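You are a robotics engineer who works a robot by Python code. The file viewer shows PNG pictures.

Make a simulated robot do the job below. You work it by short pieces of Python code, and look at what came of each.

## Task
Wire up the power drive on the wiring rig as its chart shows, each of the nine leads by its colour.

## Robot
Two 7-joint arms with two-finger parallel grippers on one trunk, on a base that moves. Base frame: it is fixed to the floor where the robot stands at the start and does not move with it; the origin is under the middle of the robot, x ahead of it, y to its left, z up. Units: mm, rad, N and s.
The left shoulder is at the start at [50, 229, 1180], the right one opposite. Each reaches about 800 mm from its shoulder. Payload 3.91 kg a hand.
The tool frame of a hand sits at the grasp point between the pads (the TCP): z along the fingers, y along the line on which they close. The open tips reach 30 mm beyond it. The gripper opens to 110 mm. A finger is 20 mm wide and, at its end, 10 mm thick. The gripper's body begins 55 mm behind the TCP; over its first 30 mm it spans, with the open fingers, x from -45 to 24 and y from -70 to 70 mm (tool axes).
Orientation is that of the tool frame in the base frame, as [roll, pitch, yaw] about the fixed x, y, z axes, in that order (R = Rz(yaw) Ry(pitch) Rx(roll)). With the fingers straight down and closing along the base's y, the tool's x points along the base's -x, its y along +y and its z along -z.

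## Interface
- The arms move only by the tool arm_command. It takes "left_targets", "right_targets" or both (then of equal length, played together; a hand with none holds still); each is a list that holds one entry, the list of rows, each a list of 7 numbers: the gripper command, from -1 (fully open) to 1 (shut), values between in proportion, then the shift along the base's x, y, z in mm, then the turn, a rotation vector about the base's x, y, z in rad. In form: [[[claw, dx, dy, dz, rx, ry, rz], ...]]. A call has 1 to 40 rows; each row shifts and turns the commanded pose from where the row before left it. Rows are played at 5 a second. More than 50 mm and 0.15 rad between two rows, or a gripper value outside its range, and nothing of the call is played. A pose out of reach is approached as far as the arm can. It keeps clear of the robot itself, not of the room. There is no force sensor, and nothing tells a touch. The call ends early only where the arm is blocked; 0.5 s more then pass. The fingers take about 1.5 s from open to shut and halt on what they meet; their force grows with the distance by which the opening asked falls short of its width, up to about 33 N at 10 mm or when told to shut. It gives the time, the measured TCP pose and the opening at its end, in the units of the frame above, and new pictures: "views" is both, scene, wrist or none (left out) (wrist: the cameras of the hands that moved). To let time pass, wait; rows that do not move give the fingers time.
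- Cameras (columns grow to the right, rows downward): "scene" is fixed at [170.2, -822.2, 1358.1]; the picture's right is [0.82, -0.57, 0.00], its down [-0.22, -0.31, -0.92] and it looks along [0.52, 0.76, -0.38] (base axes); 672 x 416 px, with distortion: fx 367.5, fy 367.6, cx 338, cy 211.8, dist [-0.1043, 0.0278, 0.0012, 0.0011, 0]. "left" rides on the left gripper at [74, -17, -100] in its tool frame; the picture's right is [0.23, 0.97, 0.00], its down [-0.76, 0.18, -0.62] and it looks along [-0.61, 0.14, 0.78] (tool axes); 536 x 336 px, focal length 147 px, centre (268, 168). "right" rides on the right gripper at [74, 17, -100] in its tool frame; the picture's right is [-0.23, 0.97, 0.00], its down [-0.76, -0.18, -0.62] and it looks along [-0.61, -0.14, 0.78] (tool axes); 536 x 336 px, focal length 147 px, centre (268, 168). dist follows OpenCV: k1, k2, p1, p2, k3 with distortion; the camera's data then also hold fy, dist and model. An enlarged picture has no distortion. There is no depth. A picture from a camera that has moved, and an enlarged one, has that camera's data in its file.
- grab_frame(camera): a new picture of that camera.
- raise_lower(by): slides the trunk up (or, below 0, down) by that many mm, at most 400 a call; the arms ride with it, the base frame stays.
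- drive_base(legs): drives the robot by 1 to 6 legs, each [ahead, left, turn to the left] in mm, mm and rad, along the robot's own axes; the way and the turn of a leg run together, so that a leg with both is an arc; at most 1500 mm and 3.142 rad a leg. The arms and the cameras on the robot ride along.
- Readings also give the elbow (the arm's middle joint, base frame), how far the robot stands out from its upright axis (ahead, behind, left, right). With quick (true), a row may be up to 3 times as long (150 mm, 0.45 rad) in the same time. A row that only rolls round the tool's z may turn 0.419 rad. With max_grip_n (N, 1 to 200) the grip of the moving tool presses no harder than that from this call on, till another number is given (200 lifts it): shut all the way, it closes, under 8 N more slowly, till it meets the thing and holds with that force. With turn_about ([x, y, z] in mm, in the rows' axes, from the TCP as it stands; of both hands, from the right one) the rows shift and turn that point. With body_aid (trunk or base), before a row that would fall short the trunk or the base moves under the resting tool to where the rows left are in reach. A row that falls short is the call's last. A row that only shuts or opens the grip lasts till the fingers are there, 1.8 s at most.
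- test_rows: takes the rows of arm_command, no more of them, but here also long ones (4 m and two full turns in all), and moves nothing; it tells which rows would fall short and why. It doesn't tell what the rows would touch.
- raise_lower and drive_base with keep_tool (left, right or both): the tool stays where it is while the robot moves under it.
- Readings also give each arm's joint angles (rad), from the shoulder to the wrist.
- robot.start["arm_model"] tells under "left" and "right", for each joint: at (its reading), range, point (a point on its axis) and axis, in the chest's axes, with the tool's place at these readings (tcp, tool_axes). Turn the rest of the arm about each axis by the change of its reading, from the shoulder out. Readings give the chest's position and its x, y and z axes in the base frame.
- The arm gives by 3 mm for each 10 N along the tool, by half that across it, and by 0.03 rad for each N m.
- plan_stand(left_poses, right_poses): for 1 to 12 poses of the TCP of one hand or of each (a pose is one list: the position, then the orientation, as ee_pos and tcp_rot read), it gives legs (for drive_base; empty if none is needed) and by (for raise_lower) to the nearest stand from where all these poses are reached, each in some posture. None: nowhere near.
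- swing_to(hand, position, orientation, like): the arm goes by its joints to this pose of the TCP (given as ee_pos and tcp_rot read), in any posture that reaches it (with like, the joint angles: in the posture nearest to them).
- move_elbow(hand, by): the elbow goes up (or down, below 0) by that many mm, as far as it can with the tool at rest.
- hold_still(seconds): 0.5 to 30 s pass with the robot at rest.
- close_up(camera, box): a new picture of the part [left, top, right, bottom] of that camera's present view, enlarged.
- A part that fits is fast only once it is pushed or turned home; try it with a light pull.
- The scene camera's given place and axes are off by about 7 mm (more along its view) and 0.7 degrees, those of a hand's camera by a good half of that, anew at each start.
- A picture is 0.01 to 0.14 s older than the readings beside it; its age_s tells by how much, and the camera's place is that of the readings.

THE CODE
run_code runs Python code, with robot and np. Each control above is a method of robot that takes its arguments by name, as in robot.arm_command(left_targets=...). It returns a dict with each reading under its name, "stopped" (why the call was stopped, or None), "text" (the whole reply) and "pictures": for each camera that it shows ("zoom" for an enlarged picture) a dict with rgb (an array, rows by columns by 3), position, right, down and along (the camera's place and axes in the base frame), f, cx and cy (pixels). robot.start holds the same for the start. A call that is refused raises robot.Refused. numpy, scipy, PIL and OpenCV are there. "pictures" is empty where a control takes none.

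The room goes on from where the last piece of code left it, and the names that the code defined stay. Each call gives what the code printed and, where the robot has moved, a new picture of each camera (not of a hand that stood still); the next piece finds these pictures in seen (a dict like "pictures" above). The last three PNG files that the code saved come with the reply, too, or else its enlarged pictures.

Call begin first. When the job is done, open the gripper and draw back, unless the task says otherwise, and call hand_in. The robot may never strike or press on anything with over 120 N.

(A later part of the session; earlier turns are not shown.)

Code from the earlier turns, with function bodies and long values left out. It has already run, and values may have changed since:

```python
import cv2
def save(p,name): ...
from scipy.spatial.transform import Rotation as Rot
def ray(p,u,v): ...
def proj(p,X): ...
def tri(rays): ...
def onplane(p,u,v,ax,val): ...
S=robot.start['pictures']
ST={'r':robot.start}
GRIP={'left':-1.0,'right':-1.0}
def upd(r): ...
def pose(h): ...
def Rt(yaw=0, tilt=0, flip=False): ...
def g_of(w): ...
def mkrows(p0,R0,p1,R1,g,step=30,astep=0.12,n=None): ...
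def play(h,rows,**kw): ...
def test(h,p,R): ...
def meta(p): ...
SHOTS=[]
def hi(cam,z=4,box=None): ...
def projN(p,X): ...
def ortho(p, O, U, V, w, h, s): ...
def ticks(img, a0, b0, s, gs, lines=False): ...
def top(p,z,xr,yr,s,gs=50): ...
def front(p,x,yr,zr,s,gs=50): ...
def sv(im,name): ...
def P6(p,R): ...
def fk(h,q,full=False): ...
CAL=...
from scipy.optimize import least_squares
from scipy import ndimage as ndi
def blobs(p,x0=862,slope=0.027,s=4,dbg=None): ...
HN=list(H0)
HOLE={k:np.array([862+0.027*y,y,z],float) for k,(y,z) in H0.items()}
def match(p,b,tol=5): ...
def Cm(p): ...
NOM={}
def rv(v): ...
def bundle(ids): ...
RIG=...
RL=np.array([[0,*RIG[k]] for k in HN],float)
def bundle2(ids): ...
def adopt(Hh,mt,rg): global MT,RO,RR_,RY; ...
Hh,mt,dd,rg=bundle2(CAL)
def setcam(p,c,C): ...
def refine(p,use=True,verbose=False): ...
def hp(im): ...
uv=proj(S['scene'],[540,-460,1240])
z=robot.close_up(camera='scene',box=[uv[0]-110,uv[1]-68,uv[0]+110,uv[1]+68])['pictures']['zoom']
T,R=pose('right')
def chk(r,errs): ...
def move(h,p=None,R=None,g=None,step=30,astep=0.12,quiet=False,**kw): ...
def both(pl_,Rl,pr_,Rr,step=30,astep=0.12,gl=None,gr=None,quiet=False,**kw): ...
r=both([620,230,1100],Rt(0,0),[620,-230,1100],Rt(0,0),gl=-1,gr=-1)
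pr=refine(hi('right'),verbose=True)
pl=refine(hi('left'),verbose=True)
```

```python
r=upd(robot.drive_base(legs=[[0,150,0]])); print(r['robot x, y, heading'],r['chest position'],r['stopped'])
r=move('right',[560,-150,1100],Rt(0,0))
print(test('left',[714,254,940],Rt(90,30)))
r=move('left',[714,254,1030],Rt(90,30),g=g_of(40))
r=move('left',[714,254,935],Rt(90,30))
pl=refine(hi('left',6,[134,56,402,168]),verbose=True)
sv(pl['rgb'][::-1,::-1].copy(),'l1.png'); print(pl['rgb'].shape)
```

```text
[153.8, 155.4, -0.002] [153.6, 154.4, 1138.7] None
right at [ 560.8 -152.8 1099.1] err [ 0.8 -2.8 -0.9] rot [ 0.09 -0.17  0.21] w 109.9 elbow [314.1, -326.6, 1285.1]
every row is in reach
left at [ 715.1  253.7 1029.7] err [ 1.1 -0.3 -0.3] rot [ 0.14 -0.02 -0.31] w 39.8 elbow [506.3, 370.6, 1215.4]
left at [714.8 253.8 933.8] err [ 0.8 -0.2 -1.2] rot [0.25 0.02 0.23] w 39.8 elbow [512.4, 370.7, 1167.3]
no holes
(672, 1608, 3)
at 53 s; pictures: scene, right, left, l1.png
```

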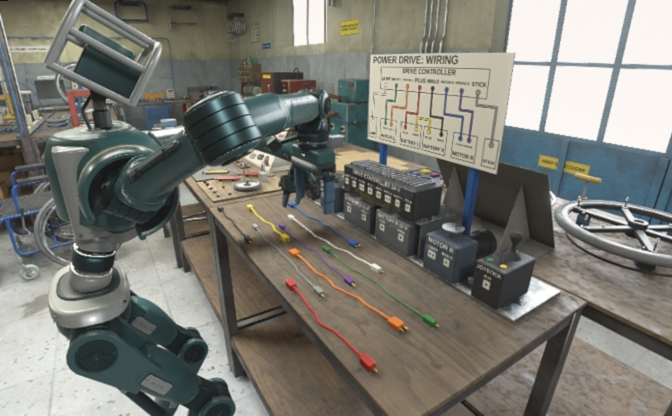

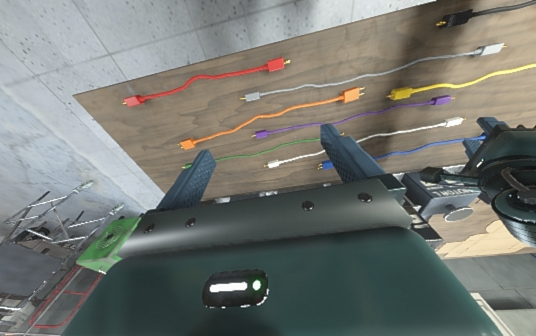

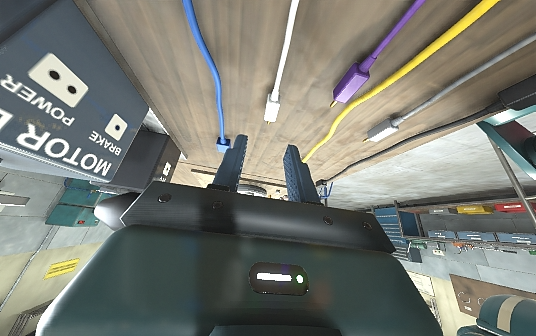

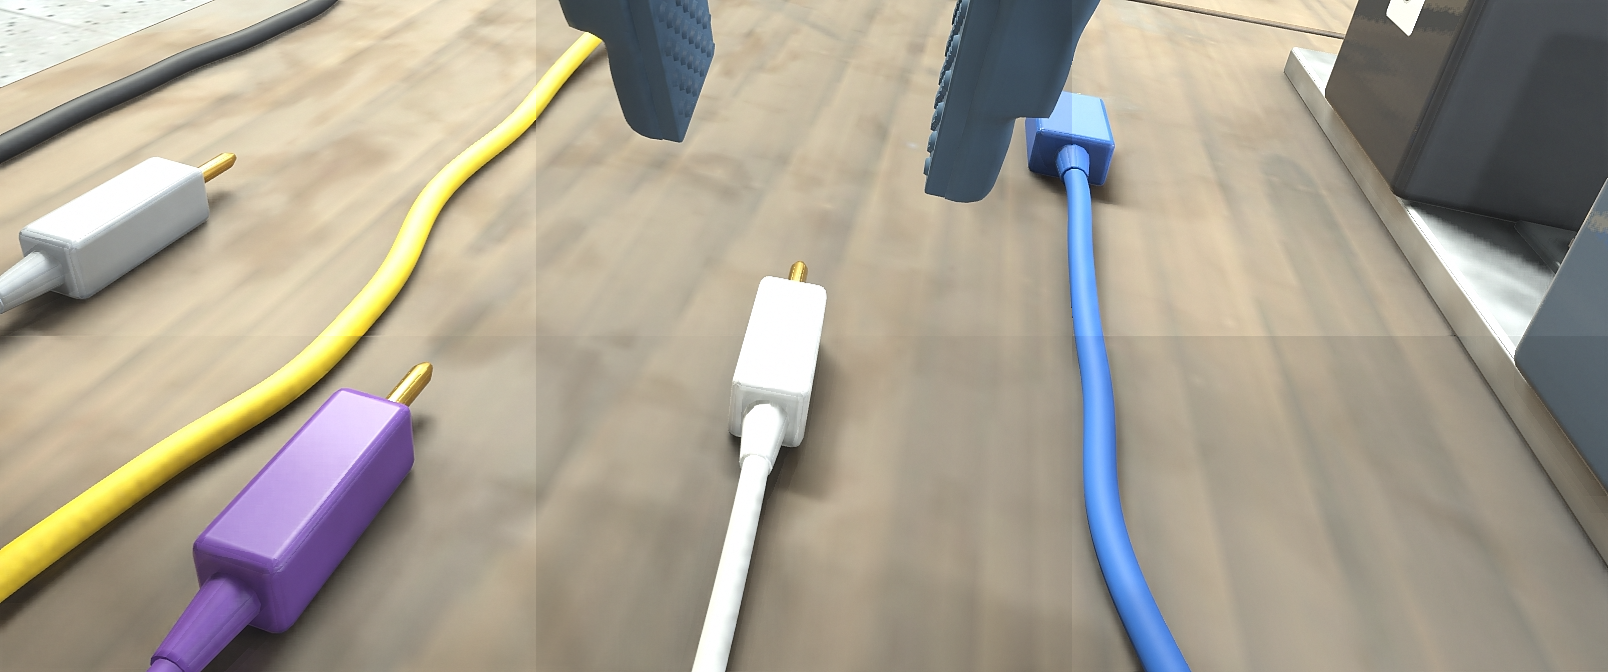

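```python
def fib(n):
    i=np.arange(n)+.5; ph=np.arccos(1-2*i/n); th=np.pi*(1+5**.5)*i
    return np.c_[np.cos(th)*np.sin(ph),np.sin(th)*np.sin(ph),np.cos(ph)]
SPH=fib(400); SG=np.array([[a,b,c] for a in(-1,1) for b in(-1,1) for c in(-1,1)],float)
SGN=np.sign(SPH)
# plug frame: origin body centre, x toward the pins, z up. dims = L,W,H,r,pin length,pin radius,pin spacing
def body_pts(D): return SGN*(np.array(D[:3])/2-D[3])+D[3]*SPH
def pin_pts(D,y): 
    return np.c_[np.where(SPH[:,0]>0,D[0]/2+D[4]-D[5]+D[5]*SPH[:,0],D[0]/2),y+D[5]*SPH[:,1],D[5]*SPH[:,2]]
def parts(D): return [body_pts(D)]+[pin_pts(D,y) for y in ([0] if D[6]==0 else [-D[6]/2,D[6]/2])]
def relief_pts(D,ln=22): return np.c_[np.where(SPH[:,0]>0,-D[0]/2,-D[0]/2-ln),4.8*SPH[:,1],4.8*SPH[:,2]]
def pj(p,X): return np.stack(projN(p,X),-1)
def hull(uv): return cv2.convexHull(uv.astype(np.float32),returnPoints=False).ravel()
def inside(poly,pts,m=0): 
    c=poly.astype(np.float32); return np.array([cv2.pointPolygonTest(c,(float(a),float(b)),True)>-m for a,b in pts])
def finger_polys(p):
    if p['cam']=='scene' or 'w' not in p: return []
    out=[]; w=p['w']
    for s in(-1,1):
        for (x,z0,z1,t) in((10.3,5,30.3,10.5),(13,-55,8,17)):
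            P=np.array([[a,s*(w/2-0.3+b),c] for a in(-x,x) for b in(0,t) for c in(z0,z1)])@p['Rf'].T+p['T']
            uv=pj(p,P); out.append((uv[hull(uv)],s))
    return out
def labimg(p):
    if 'lab' not in p:
        l=cv2.cvtColor(p['rgb'],cv2.COLOR_RGB2LAB).astype(np.float32); l[...,0]*=0.6; p['lab']=cv2.GaussianBlur(l,(0,0),0.7)
    return p['lab']
def samples(p,c,R,D,step=3,usepin=True,occl=None):
    PP=parts(D); UV=[pj(p,P@R.T+c) for P in PP]; 
    if any(np.isnan(u).any() for u in UV): return []
    HI=[hull(u) for u in UV]; polys=[u[h] for u,h in zip(UV,HI)]
    ru=pj(p,relief_pts(D)@R.T+c); rp=ru[hull(ru)]
    out=[]
    for k,(u,h) in enumerate(zip(UV,HI)):
        if k>0 and not usepin: break
        P=u[h]; cen=P.mean(0); Q=np.roll(P,-1,0); ln=np.linalg.norm(Q-P,axis=1); cum=np.r_[0,np.cumsum(ln)]
        s=np.arange(0,cum[-1],step if k==0 else step*0.6); e=np.searchsorted(cum,s,side='right')-1; t=(s-cum[e])/ln[e]
        pt=P[e]+(Q[e]-P[e])*t[:,None]; d=(Q[e]-P[e])/ln[e][:,None]; n=np.c_[d[:,1],-d[:,0]]; n*=np.sign(((pt-cen)*n).sum(1))[:,None]
        ok=~inside(rp,pt,3)
        for j,pl in enumerate(polys):
            if j!=k: ok&=~inside(pl,pt,2.5)
        for pl in (occl or []): ok&=~inside(pl,pt,2)
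        H_,W_=p['rgb'].shape[:2]; ok&=(pt[:,0]>8)&(pt[:,0]<W_-8)&(pt[:,1]>8)&(pt[:,1]<H_-8)
        out.append(dict(k=k,i0=h[e][ok],i1=np.roll(h,-1)[e][ok],t=t[ok],pt=pt[ok],n=n[ok]))
    return out
def edges(p,sm,rng):
    L=labimg(p); ds=np.arange(-rng-1.5,rng+1.51,0.5)
    for s in sm:
        if len(s['pt'])==0: s['m']=s['pt']; s['w']=np.zeros(0); continue
        X=s['pt'][:,None,:]+ds[None,:,None]*s['n'][:,None,:]-0.5
        v=np.stack([ndi.map_coordinates(L[...,c],[X[...,1],X[...,0]],order=1,mode='nearest') for c in range(3)],-1)
        g=np.linalg.norm(v[:,4:]-v[:,:-4],axis=2); dc=ds[2:-2]
        gw=g*np.exp(-0.5*(dc/(rng*0.9))**2); j=np.clip(gw.argmax(1),1,len(dc)-2); ar=np.arange(len(j))
        a,b,c_=g[ar,j-1],g[ar,j],g[ar,j+1]; off=np.clip(0.5*(a-c_)/np.minimum(a-2*b+c_,-1e-3),-1,1)*0.5
        s['m']=s['pt']+(dc[j]+off)[:,None]*s['n']; s['w']=np.clip((b-4)/14,0,1)
    return sm
def fit(shots,fun,x0,prior,rngs=(10,7,5,3,2,2),occl=None,usepin=True):
    x=np.array(x0,float); x00=x.copy(); prior=np.array(prior,float)
    for rng in rngs:
        c,R,D=fun(x); SM=[edges(p,samples(p,c,R,D,usepin=usepin,occl=(occl[i] if occl else None)),rng) for i,p in enumerate(shots)]
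        def res(x):
            c,R,D=fun(x); PP=parts(D); out=[]
            for p,sm in zip(shots,SM):
                for s in sm:
                    P=PP[s['k']]; X=P[s['i0']]*(1-s['t'][:,None])+P[s['i1']]*s['t'][:,None]
                    if len(X):
                        a=pj(p,P[s['i0']]@R.T+c); b=pj(p,P[s['i1']]@R.T+c); uv=a+(b-a)*s['t'][:,None]
                        out.append(((uv-s['m'])*s['n']).sum(1)*s['w'])
            e=np.concatenate(out); sc=max(0.5,rng/4)
            return np.r_[np.sign(e)*sc*np.sqrt(np.log1p((e/sc)**2))/0.7,(x-x00)/prior]
        s=least_squares(res,x,x_scale='jac',max_nfev=20); x=s.x
    e=s.fun[:-len(x)]
    return x,dict(n=len(e),good=round(float((np.abs(e)<0.8).mean()),2),sd=np.sqrt(np.diag(np.linalg.inv(s.jac.T@s.jac))))
def overlay(p,c,R,D,size=260,mm=64,extra=None,rot=True):
    u0=pj(p,c+R[:,0]*4); sc=size/(mm*p['f']/((c-p['position'])@p['along']))
    M=np.array([[sc,0,size/2-sc*u0[0]],[0,sc,size/2-sc*u0[1]]])
    if rot and p['cam']!='scene': M=-M; M[:,2]+=size
    M2=M.copy(); M2[:,2]+=M[:,:2]@[.5,.5]-.5
    im=cv2.warpAffine(p['rgb'],M2,(size,size),flags=cv2.INTER_CUBIC)
    tf=lambda uv: uv@M[:,:2].T+M[:,2]-.5
    for P in parts(D):
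        uv=pj(p,P@R.T+c); q=tf(uv[hull(uv)]); cv2.polylines(im,[(q*16).astype(np.int32)],True,(255,0,255),1,cv2.LINE_AA,4)
    for q in (extra or []): cv2.polylines(im,[(tf(q)*16).astype(np.int32)],True,(0,255,255),1,cv2.LINE_AA,4)
    return im
ZT=850.0
def Rz(d): return rv([0,0,np.radians(d)])
def lying(x,D=None):
    D=np.array(x[3:10]) if D is None else D
    return np.array([x[0],x[1],ZT+D[2]/2]),Rz(x[2]),D
def dimfit(x,y,yaw,D0,ids):
    f=lambda v: lying(v[:3],np.r_[v[3:9],D0[6]])
    sh=[SHOTS[i] for i in ids]
    v,info=fit(sh,f,[x,y,yaw,*D0[:6]],[3,3,5,3,3,3,1,2,1],rngs=(7,5,4,3,2,2,2))
    print(v,info); return np.hstack([overlay(p,*f(v),size=220) for p in sh])
print([(p['id'],p['cam']) for p in SHOTS[14:]])
ims=[dimfit(642,-182,-91,[29,13,15,1.5,12,1.8,0],[15,16,1,3,4]),
     dimfit(620,127,-91,[30,16,17,1.5,12,2.7,0],[15,16,2,3,4]),
     dimfit(779,-19,-91,[30,22,16,1.5,12,1.8,11],[5,6,13,10,16])]
sv(np.vstack(ims),'m1.png')
```

```text
[(14, 'left'), (15, 'right'), (16, 'left'), (17, 'left')]
[ 642.1  -182.2   -90.89   30.05   14.05   14.25    2.31   12.03    0.04] {'n': 251, 'good': 0.8, 'sd': array([0.05, 0.15, 0.18, 0.35, 0.16, 0.21, 0.32, 2.  , 0.09])}
[619.69 127.41 -91.95  30.29  14.8   16.57   2.09  12.87   1.63] {'n': 302, 'good': 0.66, 'sd': array([0.05, 0.11, 0.15, 0.33, 0.13, 0.22, 0.27, 0.27, 0.07])}
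[778.37 -19.44 -89.96  30.09  22.11  15.12   2.3   12.56   1.95] {'n': 615, 'good': 0.92, 'sd': array([0.04, 0.03, 0.08, 0.1 , 0.15, 0.07, 0.17, 0.1 , 0.02])}
at 53 s; pictures: m1.png
```

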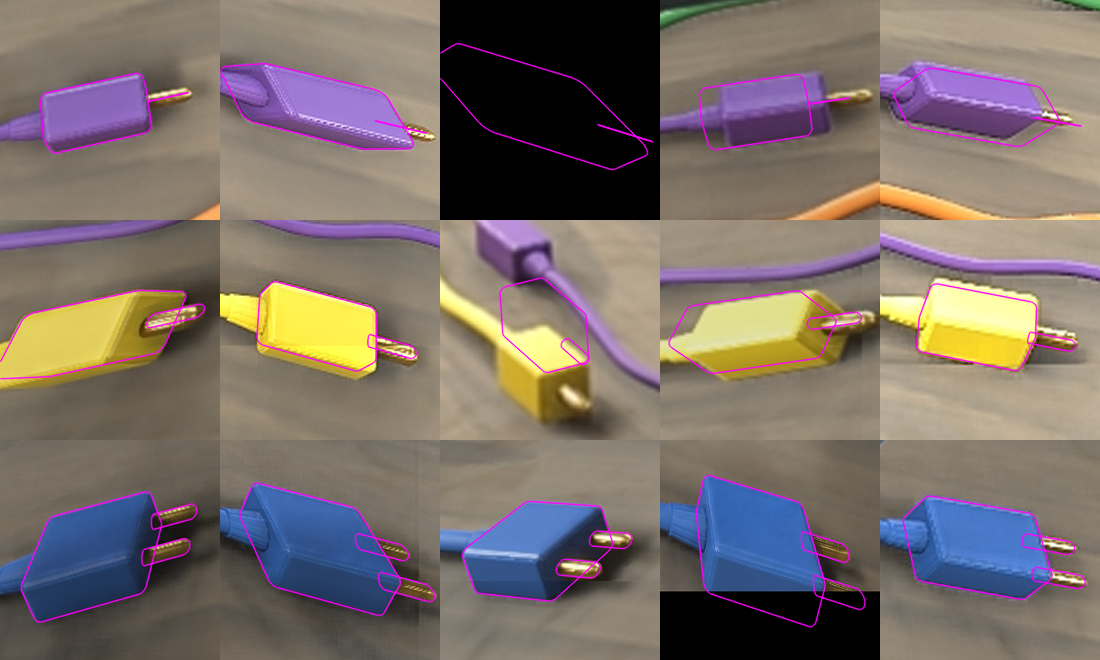

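```python
ims=[dimfit(740,-171,-91,[30,14,15,2,12.5,2,0],[5,9,11,13,15]),
     dimfit(689,-6,89,[30,14,15,2,12.5,2,0],[5,13,14,15,16]),
     dimfit(620,127,-91,[30,17,17,2,13,3,0],[15,16,12,16,16]),
     dimfit(516,179,-91,[30,17,17,2,13,3,0],[16,16,16,16,16])]
sv(np.vstack(ims),'m2.png')
```

```text
[ 740.46 -171.7   -85.2    30.55   14.53   14.      2.65   12.35    1.1 ] {'n': 397, 'good': 0.8, 'sd': array([0.06, 0.04, 0.09, 0.15, 0.2 , 0.13, 0.22, 0.13, 0.03])}
[688.56  -7.8   90.52  29.86  14.02  14.08   2.23  12.41   0.91] {'n': 301, 'good': 0.89, 'sd': array([0.02, 0.06, 0.1 , 0.17, 0.09, 0.08, 0.16, 0.23, 0.08])}
[618.58 127.49 -90.62  30.02  16.95  17.01   2.13  13.1    1.64] {'n': 347, 'good': 0.83, 'sd': array([0.03, 0.06, 0.13, 0.22, 0.11, 0.16, 0.22, 0.17, 0.07])}
[515.9  178.44 -91.53  27.85  15.96  12.41   0.86  13.96   2.59] {'n': 510, 'good': 0.95, 'sd': array([0.09, 0.16, 0.08, 0.33, 0.19, 1.89, 0.25, 0.19, 0.03])}
at 53 s; pictures: m2.png
```

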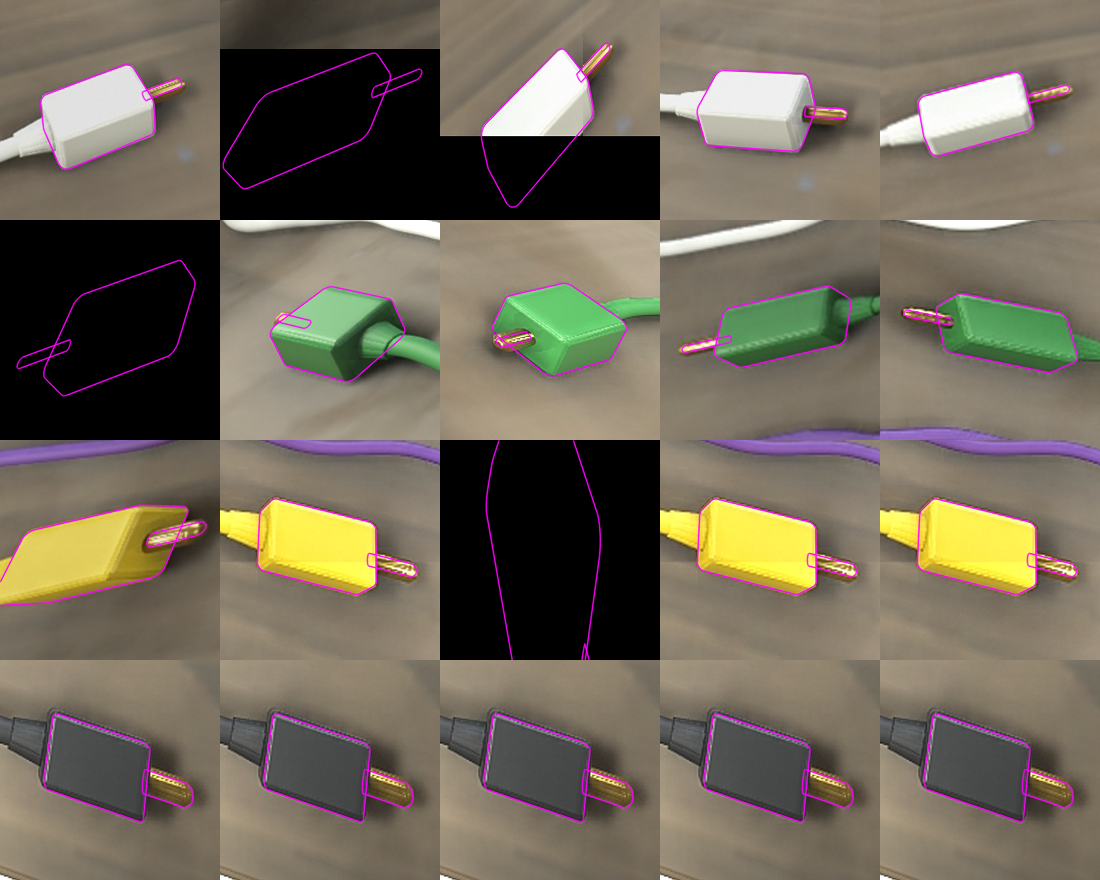

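```python
THIN=np.array([30,14,14,2.1,12.8,2,0]); THICK=np.array([30,17,17,2.1,13,3,0]); TWO=np.array([30,22,15,2.1,12.8,2,11])
DIM=dict(white=THIN,green=THIN,purple=THIN,grey=THIN,yellow=THICK,red=THICK,black=THICK,blue=TWO,orange=TWO)
def shot(h,z=4,box=None,use=True,verbose=False):
    p=hi(h,z,box); p['w']=ST['r'][h+'_width']; return refine(p,use,verbose)
def draw_fingers(p,w,crop,sc=1.5):
    im=cv2.resize(p['rgb'],None,fx=sc,fy=sc,interpolation=cv2.INTER_CUBIC)
    for s in(-1,1):
        P=np.array([[10,s*w/2,5],[10,s*w/2,30],[-10,s*w/2,30],[-10,s*w/2,5],[-10,s*w/2,30],[10,s*w/2,30],[10,s*(w/2+10),30],[10,s*(w/2+10),5]])@p['Rf'].T+p['T']
        cv2.polylines(im,[((pj(p,P)*sc-.5)*16).astype(np.int32)],False,(255,0,255),1,cv2.LINE_AA,4)
    return im[int(crop[1]*sc):int(crop[3]*sc),int(crop[0]*sc):int(crop[2]*sc)][::-1,::-1]
move('right',g=g_of(40),quiet=True)
a=shot('left',6,[190,112,368,168],use=False); b=shot('right',6,[168,112,346,168],use=False)
sv(np.vstack([draw_fingers(a,a['w'],[100,0,900,336]),draw_fingers(b,b['w'],[200,0,1000,336])]),'n1.png')
p=SHOTS[17]; p['w']=39.8
v,info=fit([p],lambda v: lying(v,THIN),[714,267,88],[5,5,8],rngs=(14,10,7,5,3,2),usepin=False); print(v,info)
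sv(overlay(p,*lying(v,THIN),size=400),'n2.png')
```

```text
[714.32 267.36  93.42] {'n': 124, 'good': 0.99, 'sd': array([0.02, 0.05, 0.1 ])}
at 55 s; pictures: scene, right, n1.png, n2.png
```

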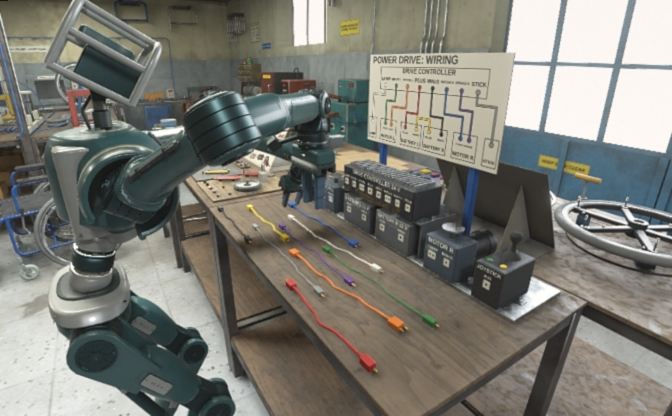

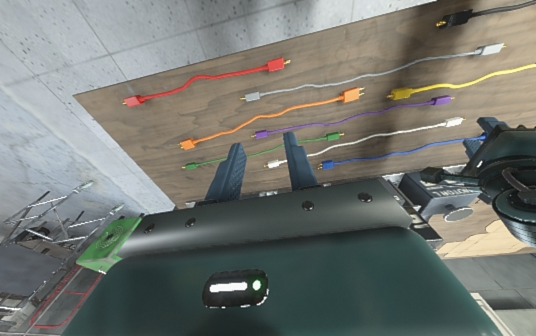

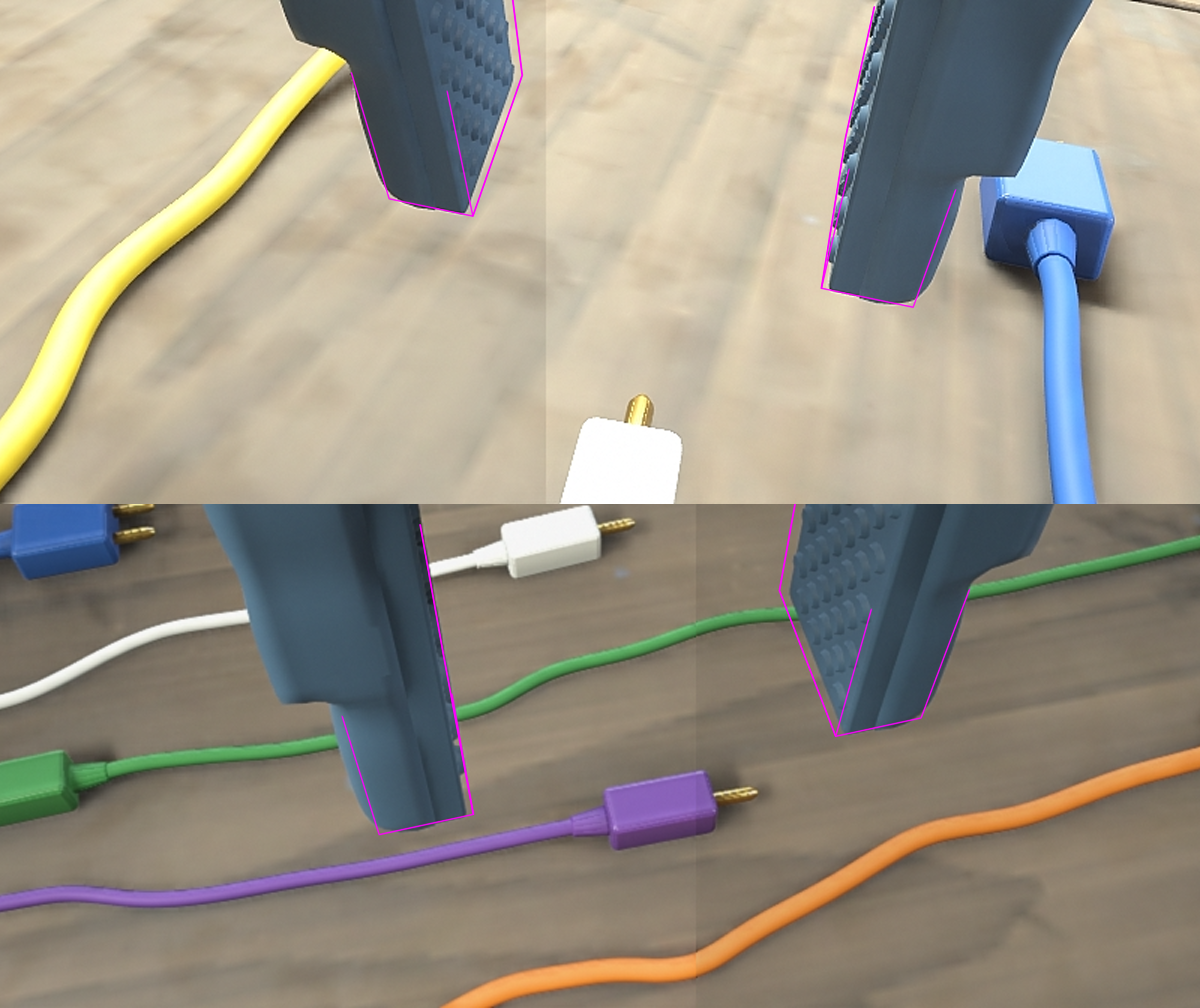

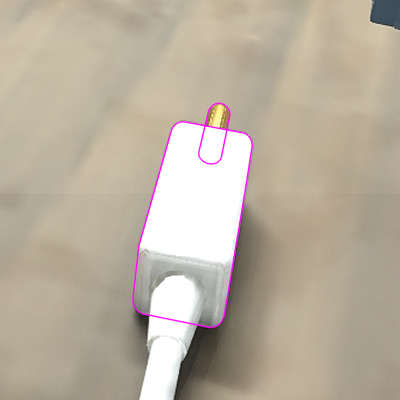

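```python
TILT=30; ZG=882.6; BACK=13
def gpose(v,dz=0):
    ax=Rz(v[2])[:,0]; T=np.array([v[0],v[1],ZG+dz])-BACK*ax; return T,Rt(v[2],TILT)
def relrows(h,dp,dR=None,step=10,astep=0.06,n=None):
    return mkrows(np.zeros(3),np.eye(3),dp,np.eye(3) if dR is None else dR,GRIP[h],step,astep,n)
def rel(h,dp,dR=None,step=10,astep=0.06,n=None,**kw):
    p0,R0=pose(h); r=play(h,relrows(h,dp,dR,step,astep,n),**kw); p1,R1=pose(h)
    chk(r,[np.linalg.norm(p1-p0-np.array(dp))]); return r
def rel2(dl,dr,Rl=None,Rr=None,step=10,astep=0.06,**kw):
    n=max(len(relrows('left',dl,Rl,step,astep)),len(relrows('right',dr,Rr,step,astep)))
    L=relrows('left',dl,Rl,n=n); R_=relrows('right',dr,Rr,n=n); a=pose('left')[0]; b=pose('right')[0]
    for i in range(0,n,40):
        r=upd(robot.arm_command(left_targets=[L[i:i+40]],right_targets=[R_[i:i+40]],**kw))
        if r['stopped']: print('STOPPED',r['stopped']); break
    chk(r,[np.linalg.norm(pose('left')[0]-a-dl),np.linalg.norm(pose('right')[0]-b-dr)]); return r
def grip(h,w=None,**kw):
    hs=[h] if isinstance(h,str) else h
    for k in hs: GRIP[k]=1.0 if w is None else g_of(w)
    r=upd(robot.arm_command(**{k+'_targets':[[[GRIP[k],0,0,0,0,0,0]]*2] for k in hs},**kw)); print('width',[r[k+'_width'] for k in hs]); return r
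BOX={'left':[224,84,313.3,196],'right':[222,84,311.3,196]}
def near(h): return shot(h,6,[BOX[h][0],84,BOX[h][0]+89,196],use=False)
def fit_lying(p,v0,D,rngs=(14,10,7,5,3,2)):
    oc=[q for q,s in finger_polys(p)]
    v,info=fit([p],lambda v: lying(v,D),v0,[5,5,8],rngs=rngs,usepin=False,occl=[oc]); 
    return v,info,overlay(p,*lying(v,D),size=400,extra=oc)
p=SHOTS[17]; T,R=gpose(v,22); GRIP['left']=g_of(32)
rel('left',T-p['T'],R@p['Rf'].T)
p=near('left'); v,info,im1=fit_lying(p,v,THIN); print(v,info,p['T'])
T,R=gpose(v); print(T-p['T'],np.degrees(Rot.from_matrix(R@p['Rf'].T).as_rotvec()))
rel('left',T-p['T'],R@p['Rf'].T,step=6)
p=near('left'); v,info,im2=fit_lying(p,v,THIN); print(v,info,p['T'],gpose(v)[0]-p['T'])
sv(np.hstack([im1,im2]),'o1.png')
```

```text
[715.06 266.46  93.45] {'n': 121, 'good': 1.0, 'sd': array([0.02, 0.06, 0.1 ])} [715.37 254.06 904.65]
[  0.48  -0.57 -22.05] [ 0.61 -0.   -0.01]
[713.93 268.11  93.23] {'n': 117, 'good': 0.95, 'sd': array([0.02, 0.08, 0.1 ])} [714.98 255.87 883.23] [-0.32 -0.74 -0.63]
at 57 s; pictures: scene, left, o1.png
```

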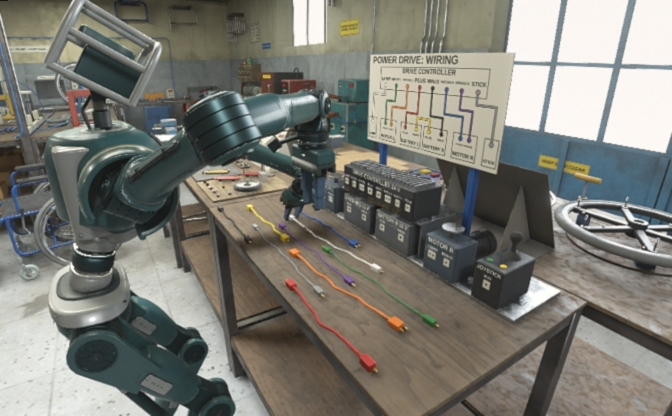

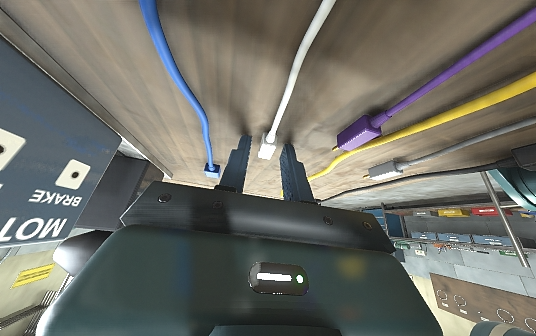

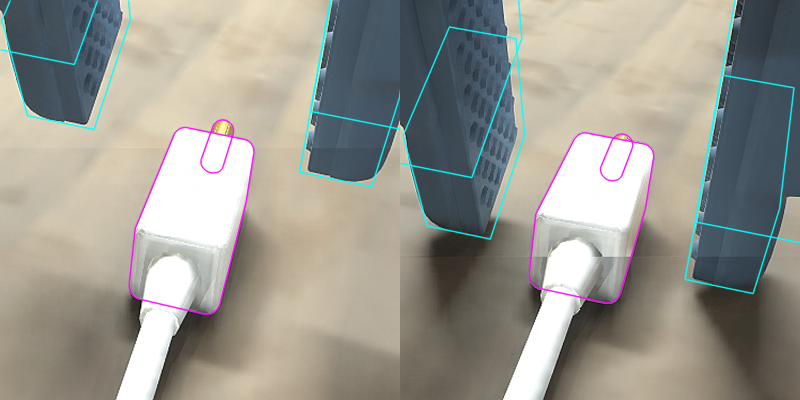

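```python
def near(h,two=False): return shot(h,6,[224,64 if two else 120,313,176],use=False)
RTP=Rt(0,TILT).T   # plug axes in the tool frame for a nominal grasp
def inhand(p,x):
    # x: offset along/side/up in the nominal plug axes from the TCP, then roll, pitch, yaw (deg)
    A=p['Rf']@RTP
    return p['T']+A@np.array(x[:3]), A@Rot.from_euler('xyz',x[3:6],degrees=True).as_matrix()
def fit_hand(p,D,x0=None,prior=(2,0.7,1.0,1.0,2.0,0.7),rngs=(10,7,5,3,2,2),size=400):
    if x0 is None: x0=[BACK,0,ZT+D[2]/2-ZG,0,0,0]
    oc=[q for q,s in finger_polys(p)]
    # only the finger on the camera's far side can hide the plug's flank
    x,info=fit([p],lambda x:(*inhand(p,x),D),x0,prior,rngs=rngs,usepin=False,occl=None)
    return x,info,overlay(p,*inhand(p,x),D,size=size,mm=50)
grip('left')
p=near('left'); x1,info,im1=fit_hand(p,THIN,size=500); print(x1,info,p['T'])
rel('left',[0,0,15],step=5)
p=near('left'); x2,info,im2=fit_hand(p,THIN,size=500); print(x2,info,p['T'])
sv(np.hstack([im1,im2]),'o2.png')
```

```text
width [12.7]
[ 12.16   0.02 -25.87   0.2   -0.12  -0.36] {'n': 117, 'good': 0.91, 'sd': array([0.4 , 0.06, 0.24, 0.37, 0.41, 0.17])} [714.8  255.36 883.26]
[ 12.31   0.03 -25.96   0.01  -0.23  -0.38] {'n': 117, 'good': 0.91, 'sd': array([0.55, 0.08, 0.33, 0.53, 0.51, 0.17])} [714.77 254.98 898.13]
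at 59 s; pictures: scene, left, o2.png
```

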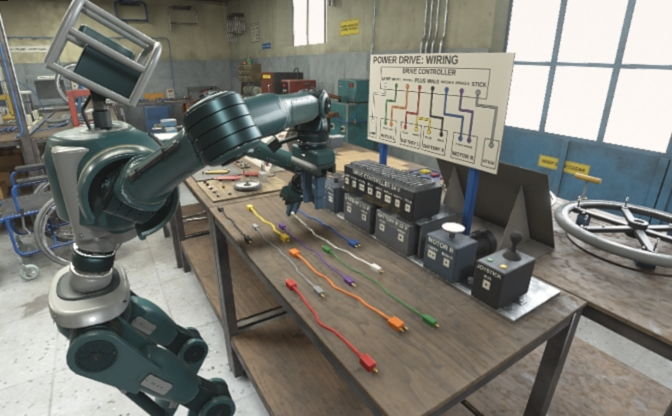

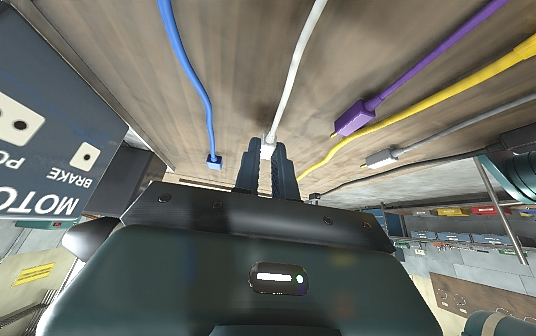

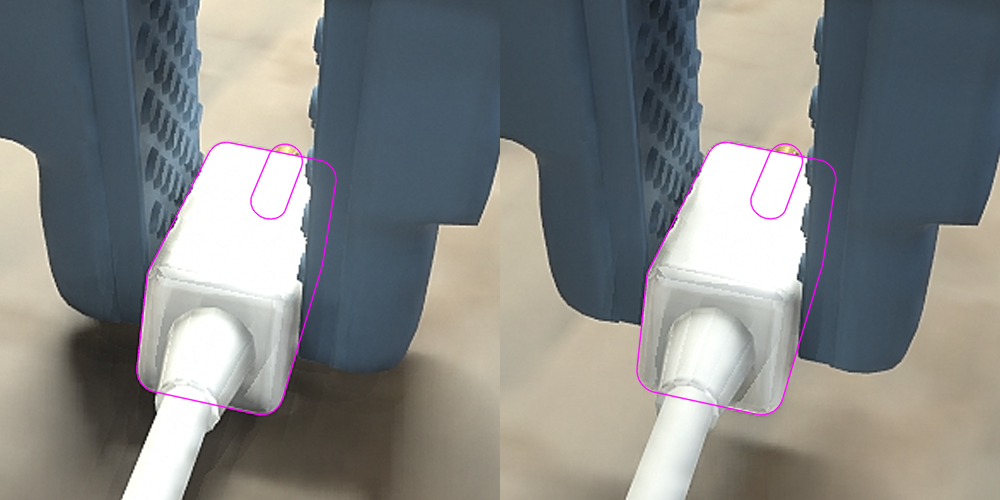

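```python
_samples=samples
def samples(p,c,R,D,step=3,usepin=True,occl=None):
    sm=_samples(p,c,R,D,step,usepin,occl); PP=parts(D)
    for g in p.get('grips',[]):   # (T,R,w) of grippers whose fingers may hide the plug
        T,Rg,w=g; o=(p['position']-T)@Rg
        for s in sm:
            if not len(s['t']): continue
            P=PP[s['k']]; X=((P[s['i0']]*(1-s['t'][:,None])+P[s['i1']]*s['t'][:,None])@R.T+c-T)@Rg; d=X-o; hid=np.zeros(len(X),bool)
            for sg in(-1,1):
                for lo,hi_ in (([-11,w/2+0.2,0],[11,w/2+11,31]),([-13.5,w/2+0.2,-60],[13.5,w/2+18,8])):
                    lo=np.array(lo,float); hi_=np.array(hi_,float)
                    if sg<0: lo[1],hi_[1]=-hi_[1],-lo[1]
                    t1=(lo-o)/d; t2=(hi_-o)/d; tn=np.minimum(t1,t2).max(1); tf=np.maximum(t1,t2).min(1)
                    hid|=(tn<tf)&(tn<1-2.0/np.linalg.norm(d,axis=1))&(tf>0)
            for k in('i0','i1','t','pt','n'): s[k]=s[k][~hid]
    return sm
def fit_hand(p,D,x0=None,prior=(2,0.7,1.0,1.0,2.0,0.7),rngs=(10,7,5,3,2,2),size=400):
    if x0 is None: x0=[BACK,0,ZT+D[2]/2-ZG,0,0,0]
    p['grips']=[(p['T'],p['Rf'],p['w']-1.5)]
    x,info=fit([p],lambda x:(*inhand(p,x),D),x0,prior,rngs=rngs,usepin=False)
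    return x,info,overlay(p,*inhand(p,x),D,size=size,mm=50)
print(fit_hand(p,THIN)[:2])
rel('left',[0,0,-8],step=5)
r=move('left',[700,497,890],Rt(92,TILT),step=12)
p=near('left',use=False) if False else near('left')
rel('left',[0,0,ZG+0.5-p['T'][2]],step=4)
grip('left',32)
rel('left',[0,0,90],step=20)
pr=shot('right')
sv(top(pr,857,(460,860),(-300,560),1.3),'p1.png')
```

```text
(array([ 12.57,   0.04, -26.13,  -0.08,  -0.5 ,  -0.49]), {'n': 45, 'good': 1.0, 'sd': array([0.7 , 0.13, 0.43, 0.56, 0.65, 0.42])})
left at [699.5 497.2 889.2] err [-0.5  0.2 -0.8] rot [ 0.14 -0.02 -0.08] w 12.7 elbow [466.4, 548.2, 1171.5]
width [31.9]
at 67 s; pictures: scene, left, p1.png
```

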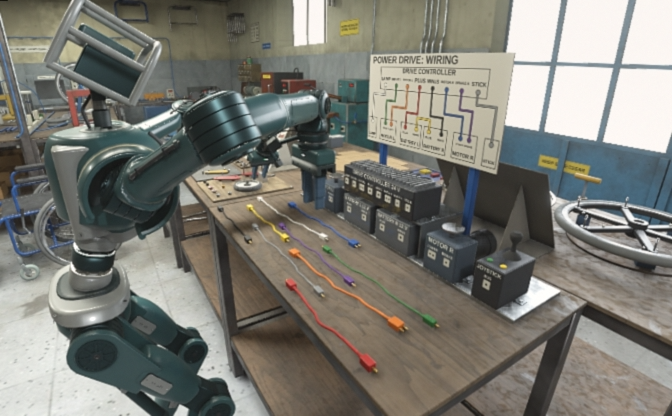

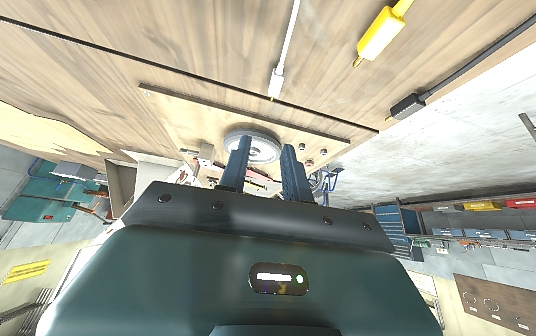

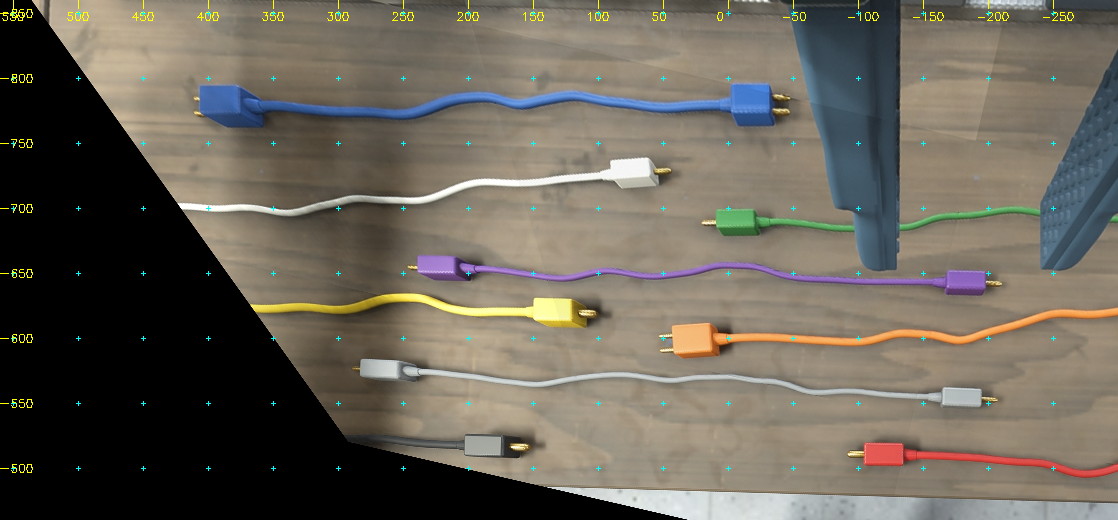

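```python
def toolray(h,u,v):
    d=MT[h][1]@np.array([(u-268)/147.4,(v-168)/147.4,1]); return MT[h][0],d
for u,v,ax,val in [(378,180,2,-55),(145,215,2,-55),(412,220,0,24),(118,253,0,24),(410,228,0,28),(115,265,0,28)]:
    o,d=toolray('right',u,v); print((u,v),o+d*(val-o[ax])/d[ax])
print(test('left',[778,368,900],Rt(90,30)))
sv(np.hstack([SHOTS[14]['rgb'][400:900,1300:1700][::-1,::-1],SHOTS[17]['rgb'][:500,:400]*0]),'q1.png')
z=robot.close_up(camera='scene',box=[290,150,402,220])['pictures']['zoom']; save(z,'q2.png')
```

```text
(378, 180) [ 21.08  56.34 -55.  ]
(145, 215) [ 22.24 -57.07 -55.  ]
(412, 220) [ 24.    54.27 -75.24]
(118, 253) [ 24.   -53.63 -74.52]
(410, 228) [ 28.    49.59 -79.4 ]
(115, 265) [ 28.   -44.85 -80.8 ]
every row is in reach
at 67 s; pictures: scene, q1.png, q2.png
```

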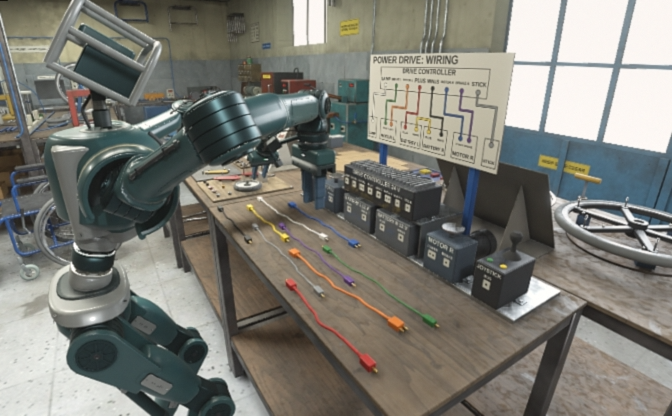

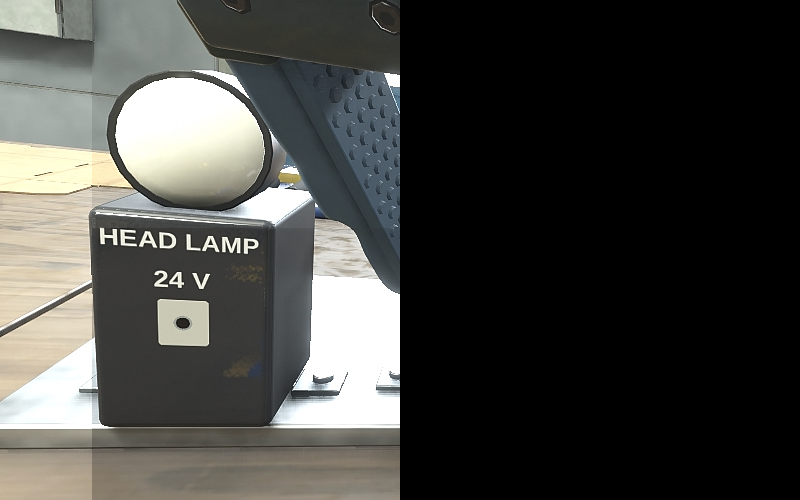

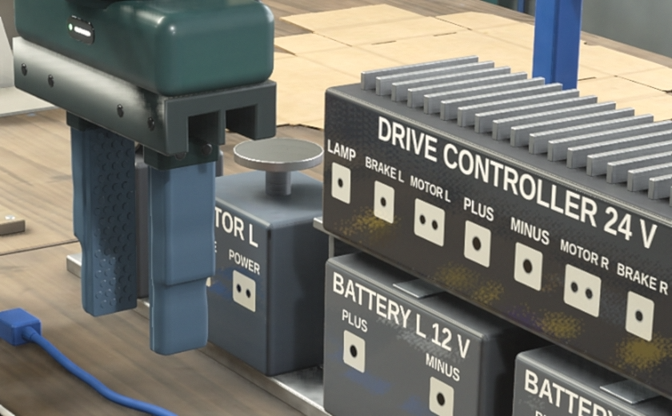

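```python
def aim(h,X,z=6):
    # one enlarged tile centred on the point X
    T,R=pose(h); Q=(np.array(X)-(T+R@MT[h][0]))@(R@MT[h][1]); u,v=268+147.4*Q[0]/Q[2],168+147.4*Q[1]/Q[2]
    tw,th=536/z,336/z; x0=float(np.clip(u-tw/2,0,536-tw)); y0=float(np.clip(v-th/2,0,336-th))
    return shot(h,z,[x0,y0,x0+tw-0.01,y0+th-0.01],use=False)
def relany(D_,step=10,astep=0.06):
    if len(D_)==1:
        (h,(dp,dR)),=D_.items(); return rel(h,dp,dR,step=step,astep=astep)
    return rel2(D_['left'][0],D_['right'][0],D_['left'][1],D_['right'][1],step=step,astep=astep)
def descend(V,D,stages=(22,0),first=(16,12,8,5,3,2)):
    # V: {hand:[x,y,yaw]}; hands already hover over their plugs
    ims={h:[] for h in V}; V={h:np.array(v,float) for h,v in V.items()}
    for k,dz in enumerate(list(stages)+[None]):
        mv={}; ok=True
        for h in V:
            p=aim(h,[V[h][0],V[h][1],857]); p['grips']=[(p['T'],p['Rf'],p['w'])]
            v,info=fit([p],lambda v: lying(v,D),V[h],[5,5,8],rngs=first if k==0 else (10,7,5,3,2),usepin=False)
            ims[h].append(overlay(p,*lying(v,D),size=300)); V[h]=v
            T,R=gpose(v,dz or 0); mv[h]=(T-p['T'],R@p['Rf'].T)
            print(h,v,info['n'],info['good'],'to go',mv[h][0],np.degrees(Rot.from_matrix(mv[h][1]).as_rotvec()))
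            ok&=info['good']>0.72 and info['n']>50
        if not ok: print('poor fit, halted'); break
        if dz is not None: relany(mv,step=10 if dz else 6)
    sv(np.vstack([np.hstack(i) for i in ims.values()]),'desc%d.png'%len(SHOTS))
    return V,ok,mv
T,R=gpose([778,381,90],90); move('left',T,R,g=g_of(40),step=20)
rel('left',[0,0,-35])
V,ok,mv=descend({'left':[778,381,90]},TWO)
```

```text
left at [775.7 366.5 972.4] err [-2.3 -1.5 -0.2] rot [-0.09  0.18  0.38] w 39.7 elbow [508.7, 407.5, 1175.6]
left [777.5  381.34  90.16] 144 0.88 to go [  0.7    1.39 -32.85] [-0.03 -0.13 -0.2 ]
left [778.49 380.02  90.46] 145 0.99 to go [ -0.02  -1.11 -20.66] [ 0.05 -0.1   0.5 ]
left [778.05 380.39  90.17] 144 0.99 to go [-0.33  1.61 -1.61] [ 0.1  -0.09 -0.23]
at 73 s; pictures: scene, left, desc29.png
```

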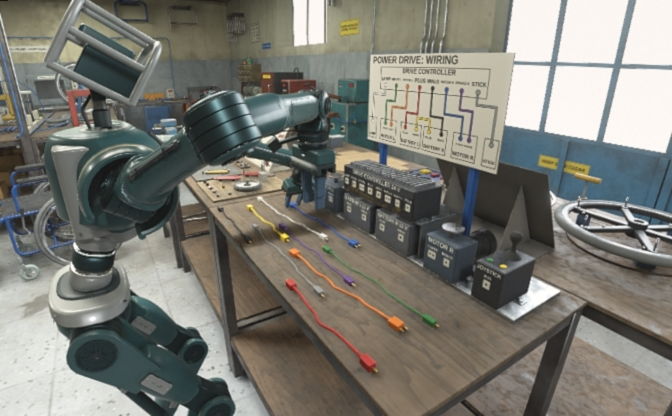

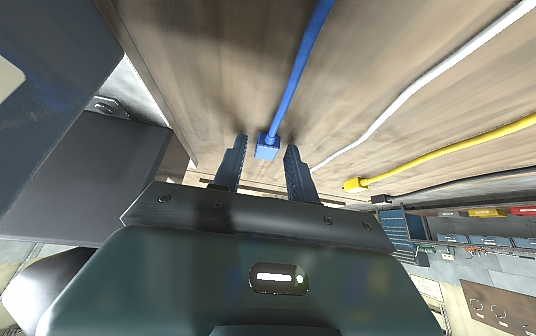

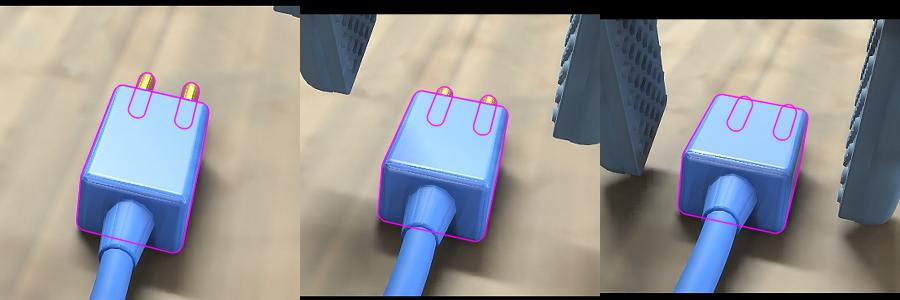

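```python
rel('left',[0,1,-1]); grip('left')
rel('left',[0,0,6],step=4)
r=move('left',[762,495,889],Rt(92,TILT),step=12)
p=near('left')
rel('left',[0,0,ZG+0.5-p['T'][2]],step=4)
grip('left',40)
rel('left',[0,0,90],step=20)
# plan for the yellow lead
for by in (280,):
    print(robot.plan_stand(left_poses=[P6(*gpose([627,437,90]))],right_poses=[P6(*gpose([619,127.5,-90.6]))])['text'])
pr=shot('right')
sv(top(pr,857,(460,860),(-300,560),1.3),'p2.png')
```

```text
width [20.8]
left at [760.8 495.4 889. ] err [-1.2  0.4  0. ] rot [-0.09 -0.08 -0.11] w 20.8 elbow [493.2, 491.2, 1150.9]
width [40.0]
legs: [[0.0, 75.0, 0.0]]
by: 0.0
at 81 s; pictures: scene, left, p2.png
```

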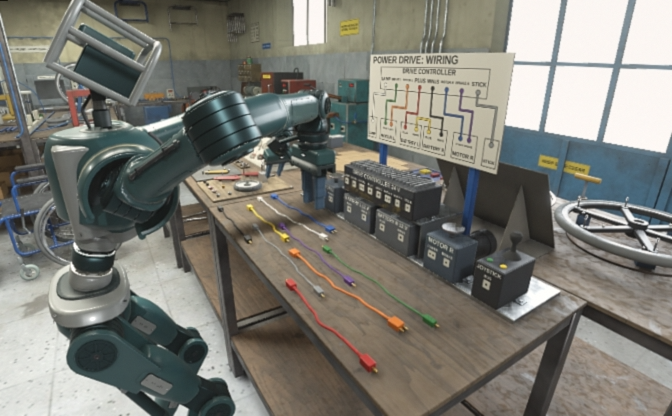

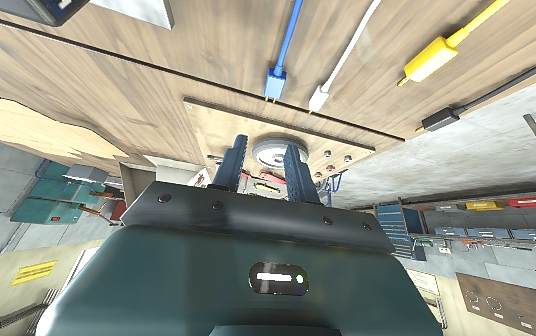

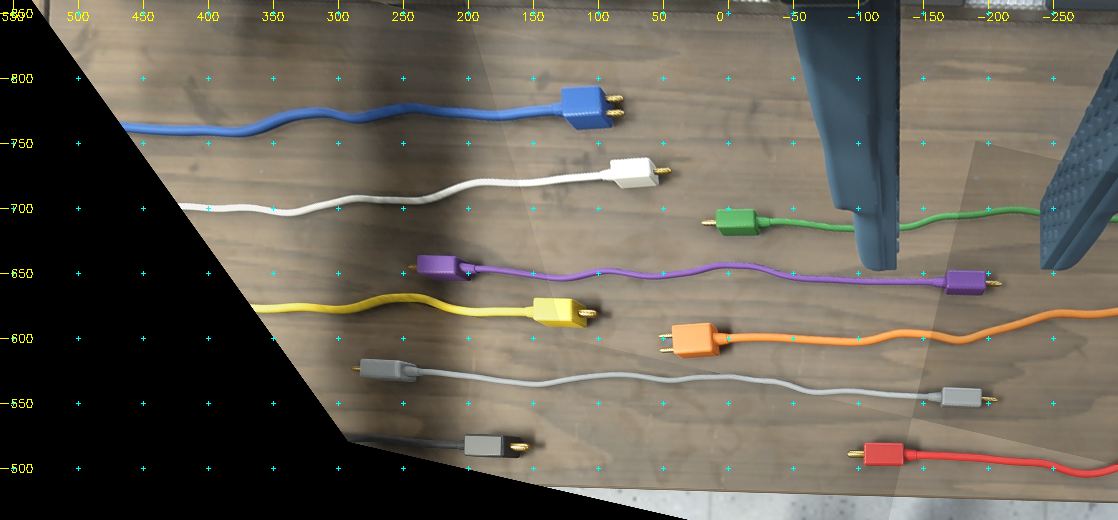

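```python
def base_to(y,x=155,**kw):
    c=ST['r']['chest position']; th=ST['r']['robot x, y, heading'][2]
    dx=x-c[0]; dx=0 if abs(dx)<4 else dx
    r=upd(robot.drive_base(legs=[[float(dx),float(y-c[1]),float(-th if abs(th)>0.008 else 0)]],**kw)); print('base',r['robot x, y, heading'],r['chest position'],r['stopped']); return r
move('left',[640,380,1000],Rt(90,TILT),g=g_of(34))
base_to(250)
T,R=gpose([627,437,90],90); move('left',T,R,step=20)
rel('left',[0,0,-35])
V,ok,mv=descend({'left':[627,437,90]},THICK)
```

```text
left at [639.3 380.2 998.7] err [-0.7  0.2 -1.3] rot [ 0.08 -0.33  0.43] w 33.8 elbow [468.4, 519.4, 1237.4]
base [152.5, 251.6, 0.004] [154.3, 252.3, 1140.6] None
left at [625.5 422.8 972.4] err [-1.5 -1.2 -0.2] rot [ 0.14 -0.23 -0.03] w 33.8 elbow [487.7, 580.6, 1227.0]
left [626.45 436.29  88.55] 138 1.0 to go [  1.06   0.88 -34.11] [-0.05  0.28 -1.46]
left [626.4  438.14  88.22] 137 0.92 to go [ -1.86  -0.19 -23.01] [-0.14 -0.17 -0.5 ]
left [626.99 437.65  88.09] 140 0.83 to go [-0.31  0.72 -0.18] [-0.16 -0.19 -0.16]
at 90 s; pictures: scene, right, left, desc34.png
```

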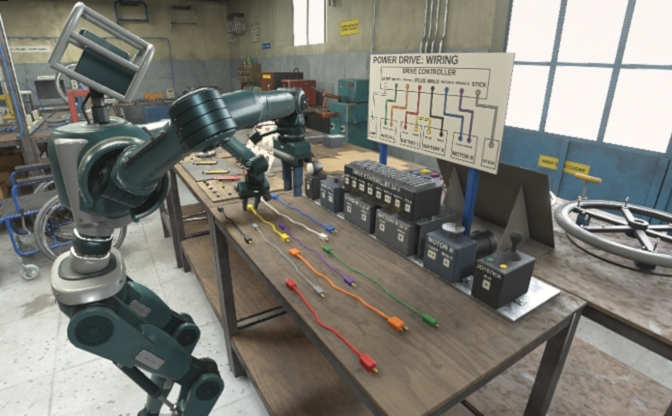

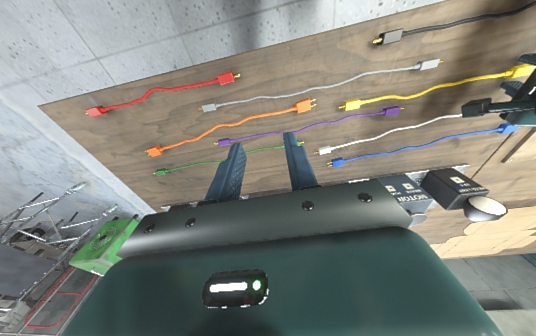

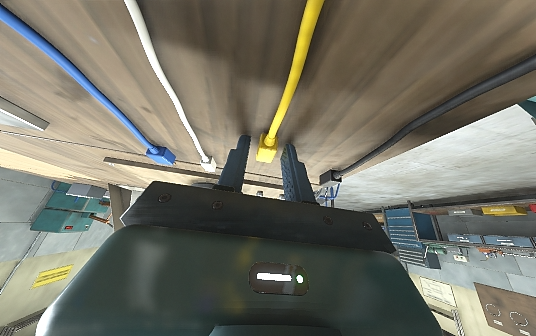

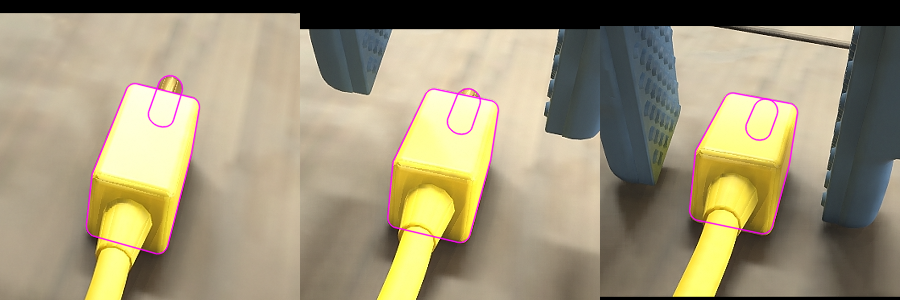

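```python
HELD={}
grip('left')
p=near('left'); x,info,im=fit_hand(p,THICK); HELD['left']=x; print(x,info)
def tcp_for(c,yaw,x=None):
    # TCP pose that puts the held plug's centre at c with the given heading
    off=np.array([BACK,0,-25.]) if x is None else np.array(x[:3])
    return np.array(c,float)-Rz(yaw)@off, Rt(yaw,TILT)
rel('left',[0,-3,25],step=8)
move('left',*tcp_for([680,412,895],45),step=10,astep=0.08)
pr=shot('right')
sv(top(pr,858,(460,860),(-100,560),1.6),'r1.png'); sv(im,'r2.png')
```

```text
width [15.9]
[ 12.41  -0.   -23.69  -0.02  -0.33  -0.23] {'n': 60, 'good': 1.0, 'sd': array([0.34, 0.08, 0.21, 0.29, 0.39, 0.28])}
left at [670.1 401.8 918.5] err [-0.71 -1.01 -1.5 ] rot [-0.08 -0.03 -0.66] w 15.9 elbow [487.3, 586.9, 1205.6]
at 94 s; pictures: scene, left, r1.png, r2.png
```

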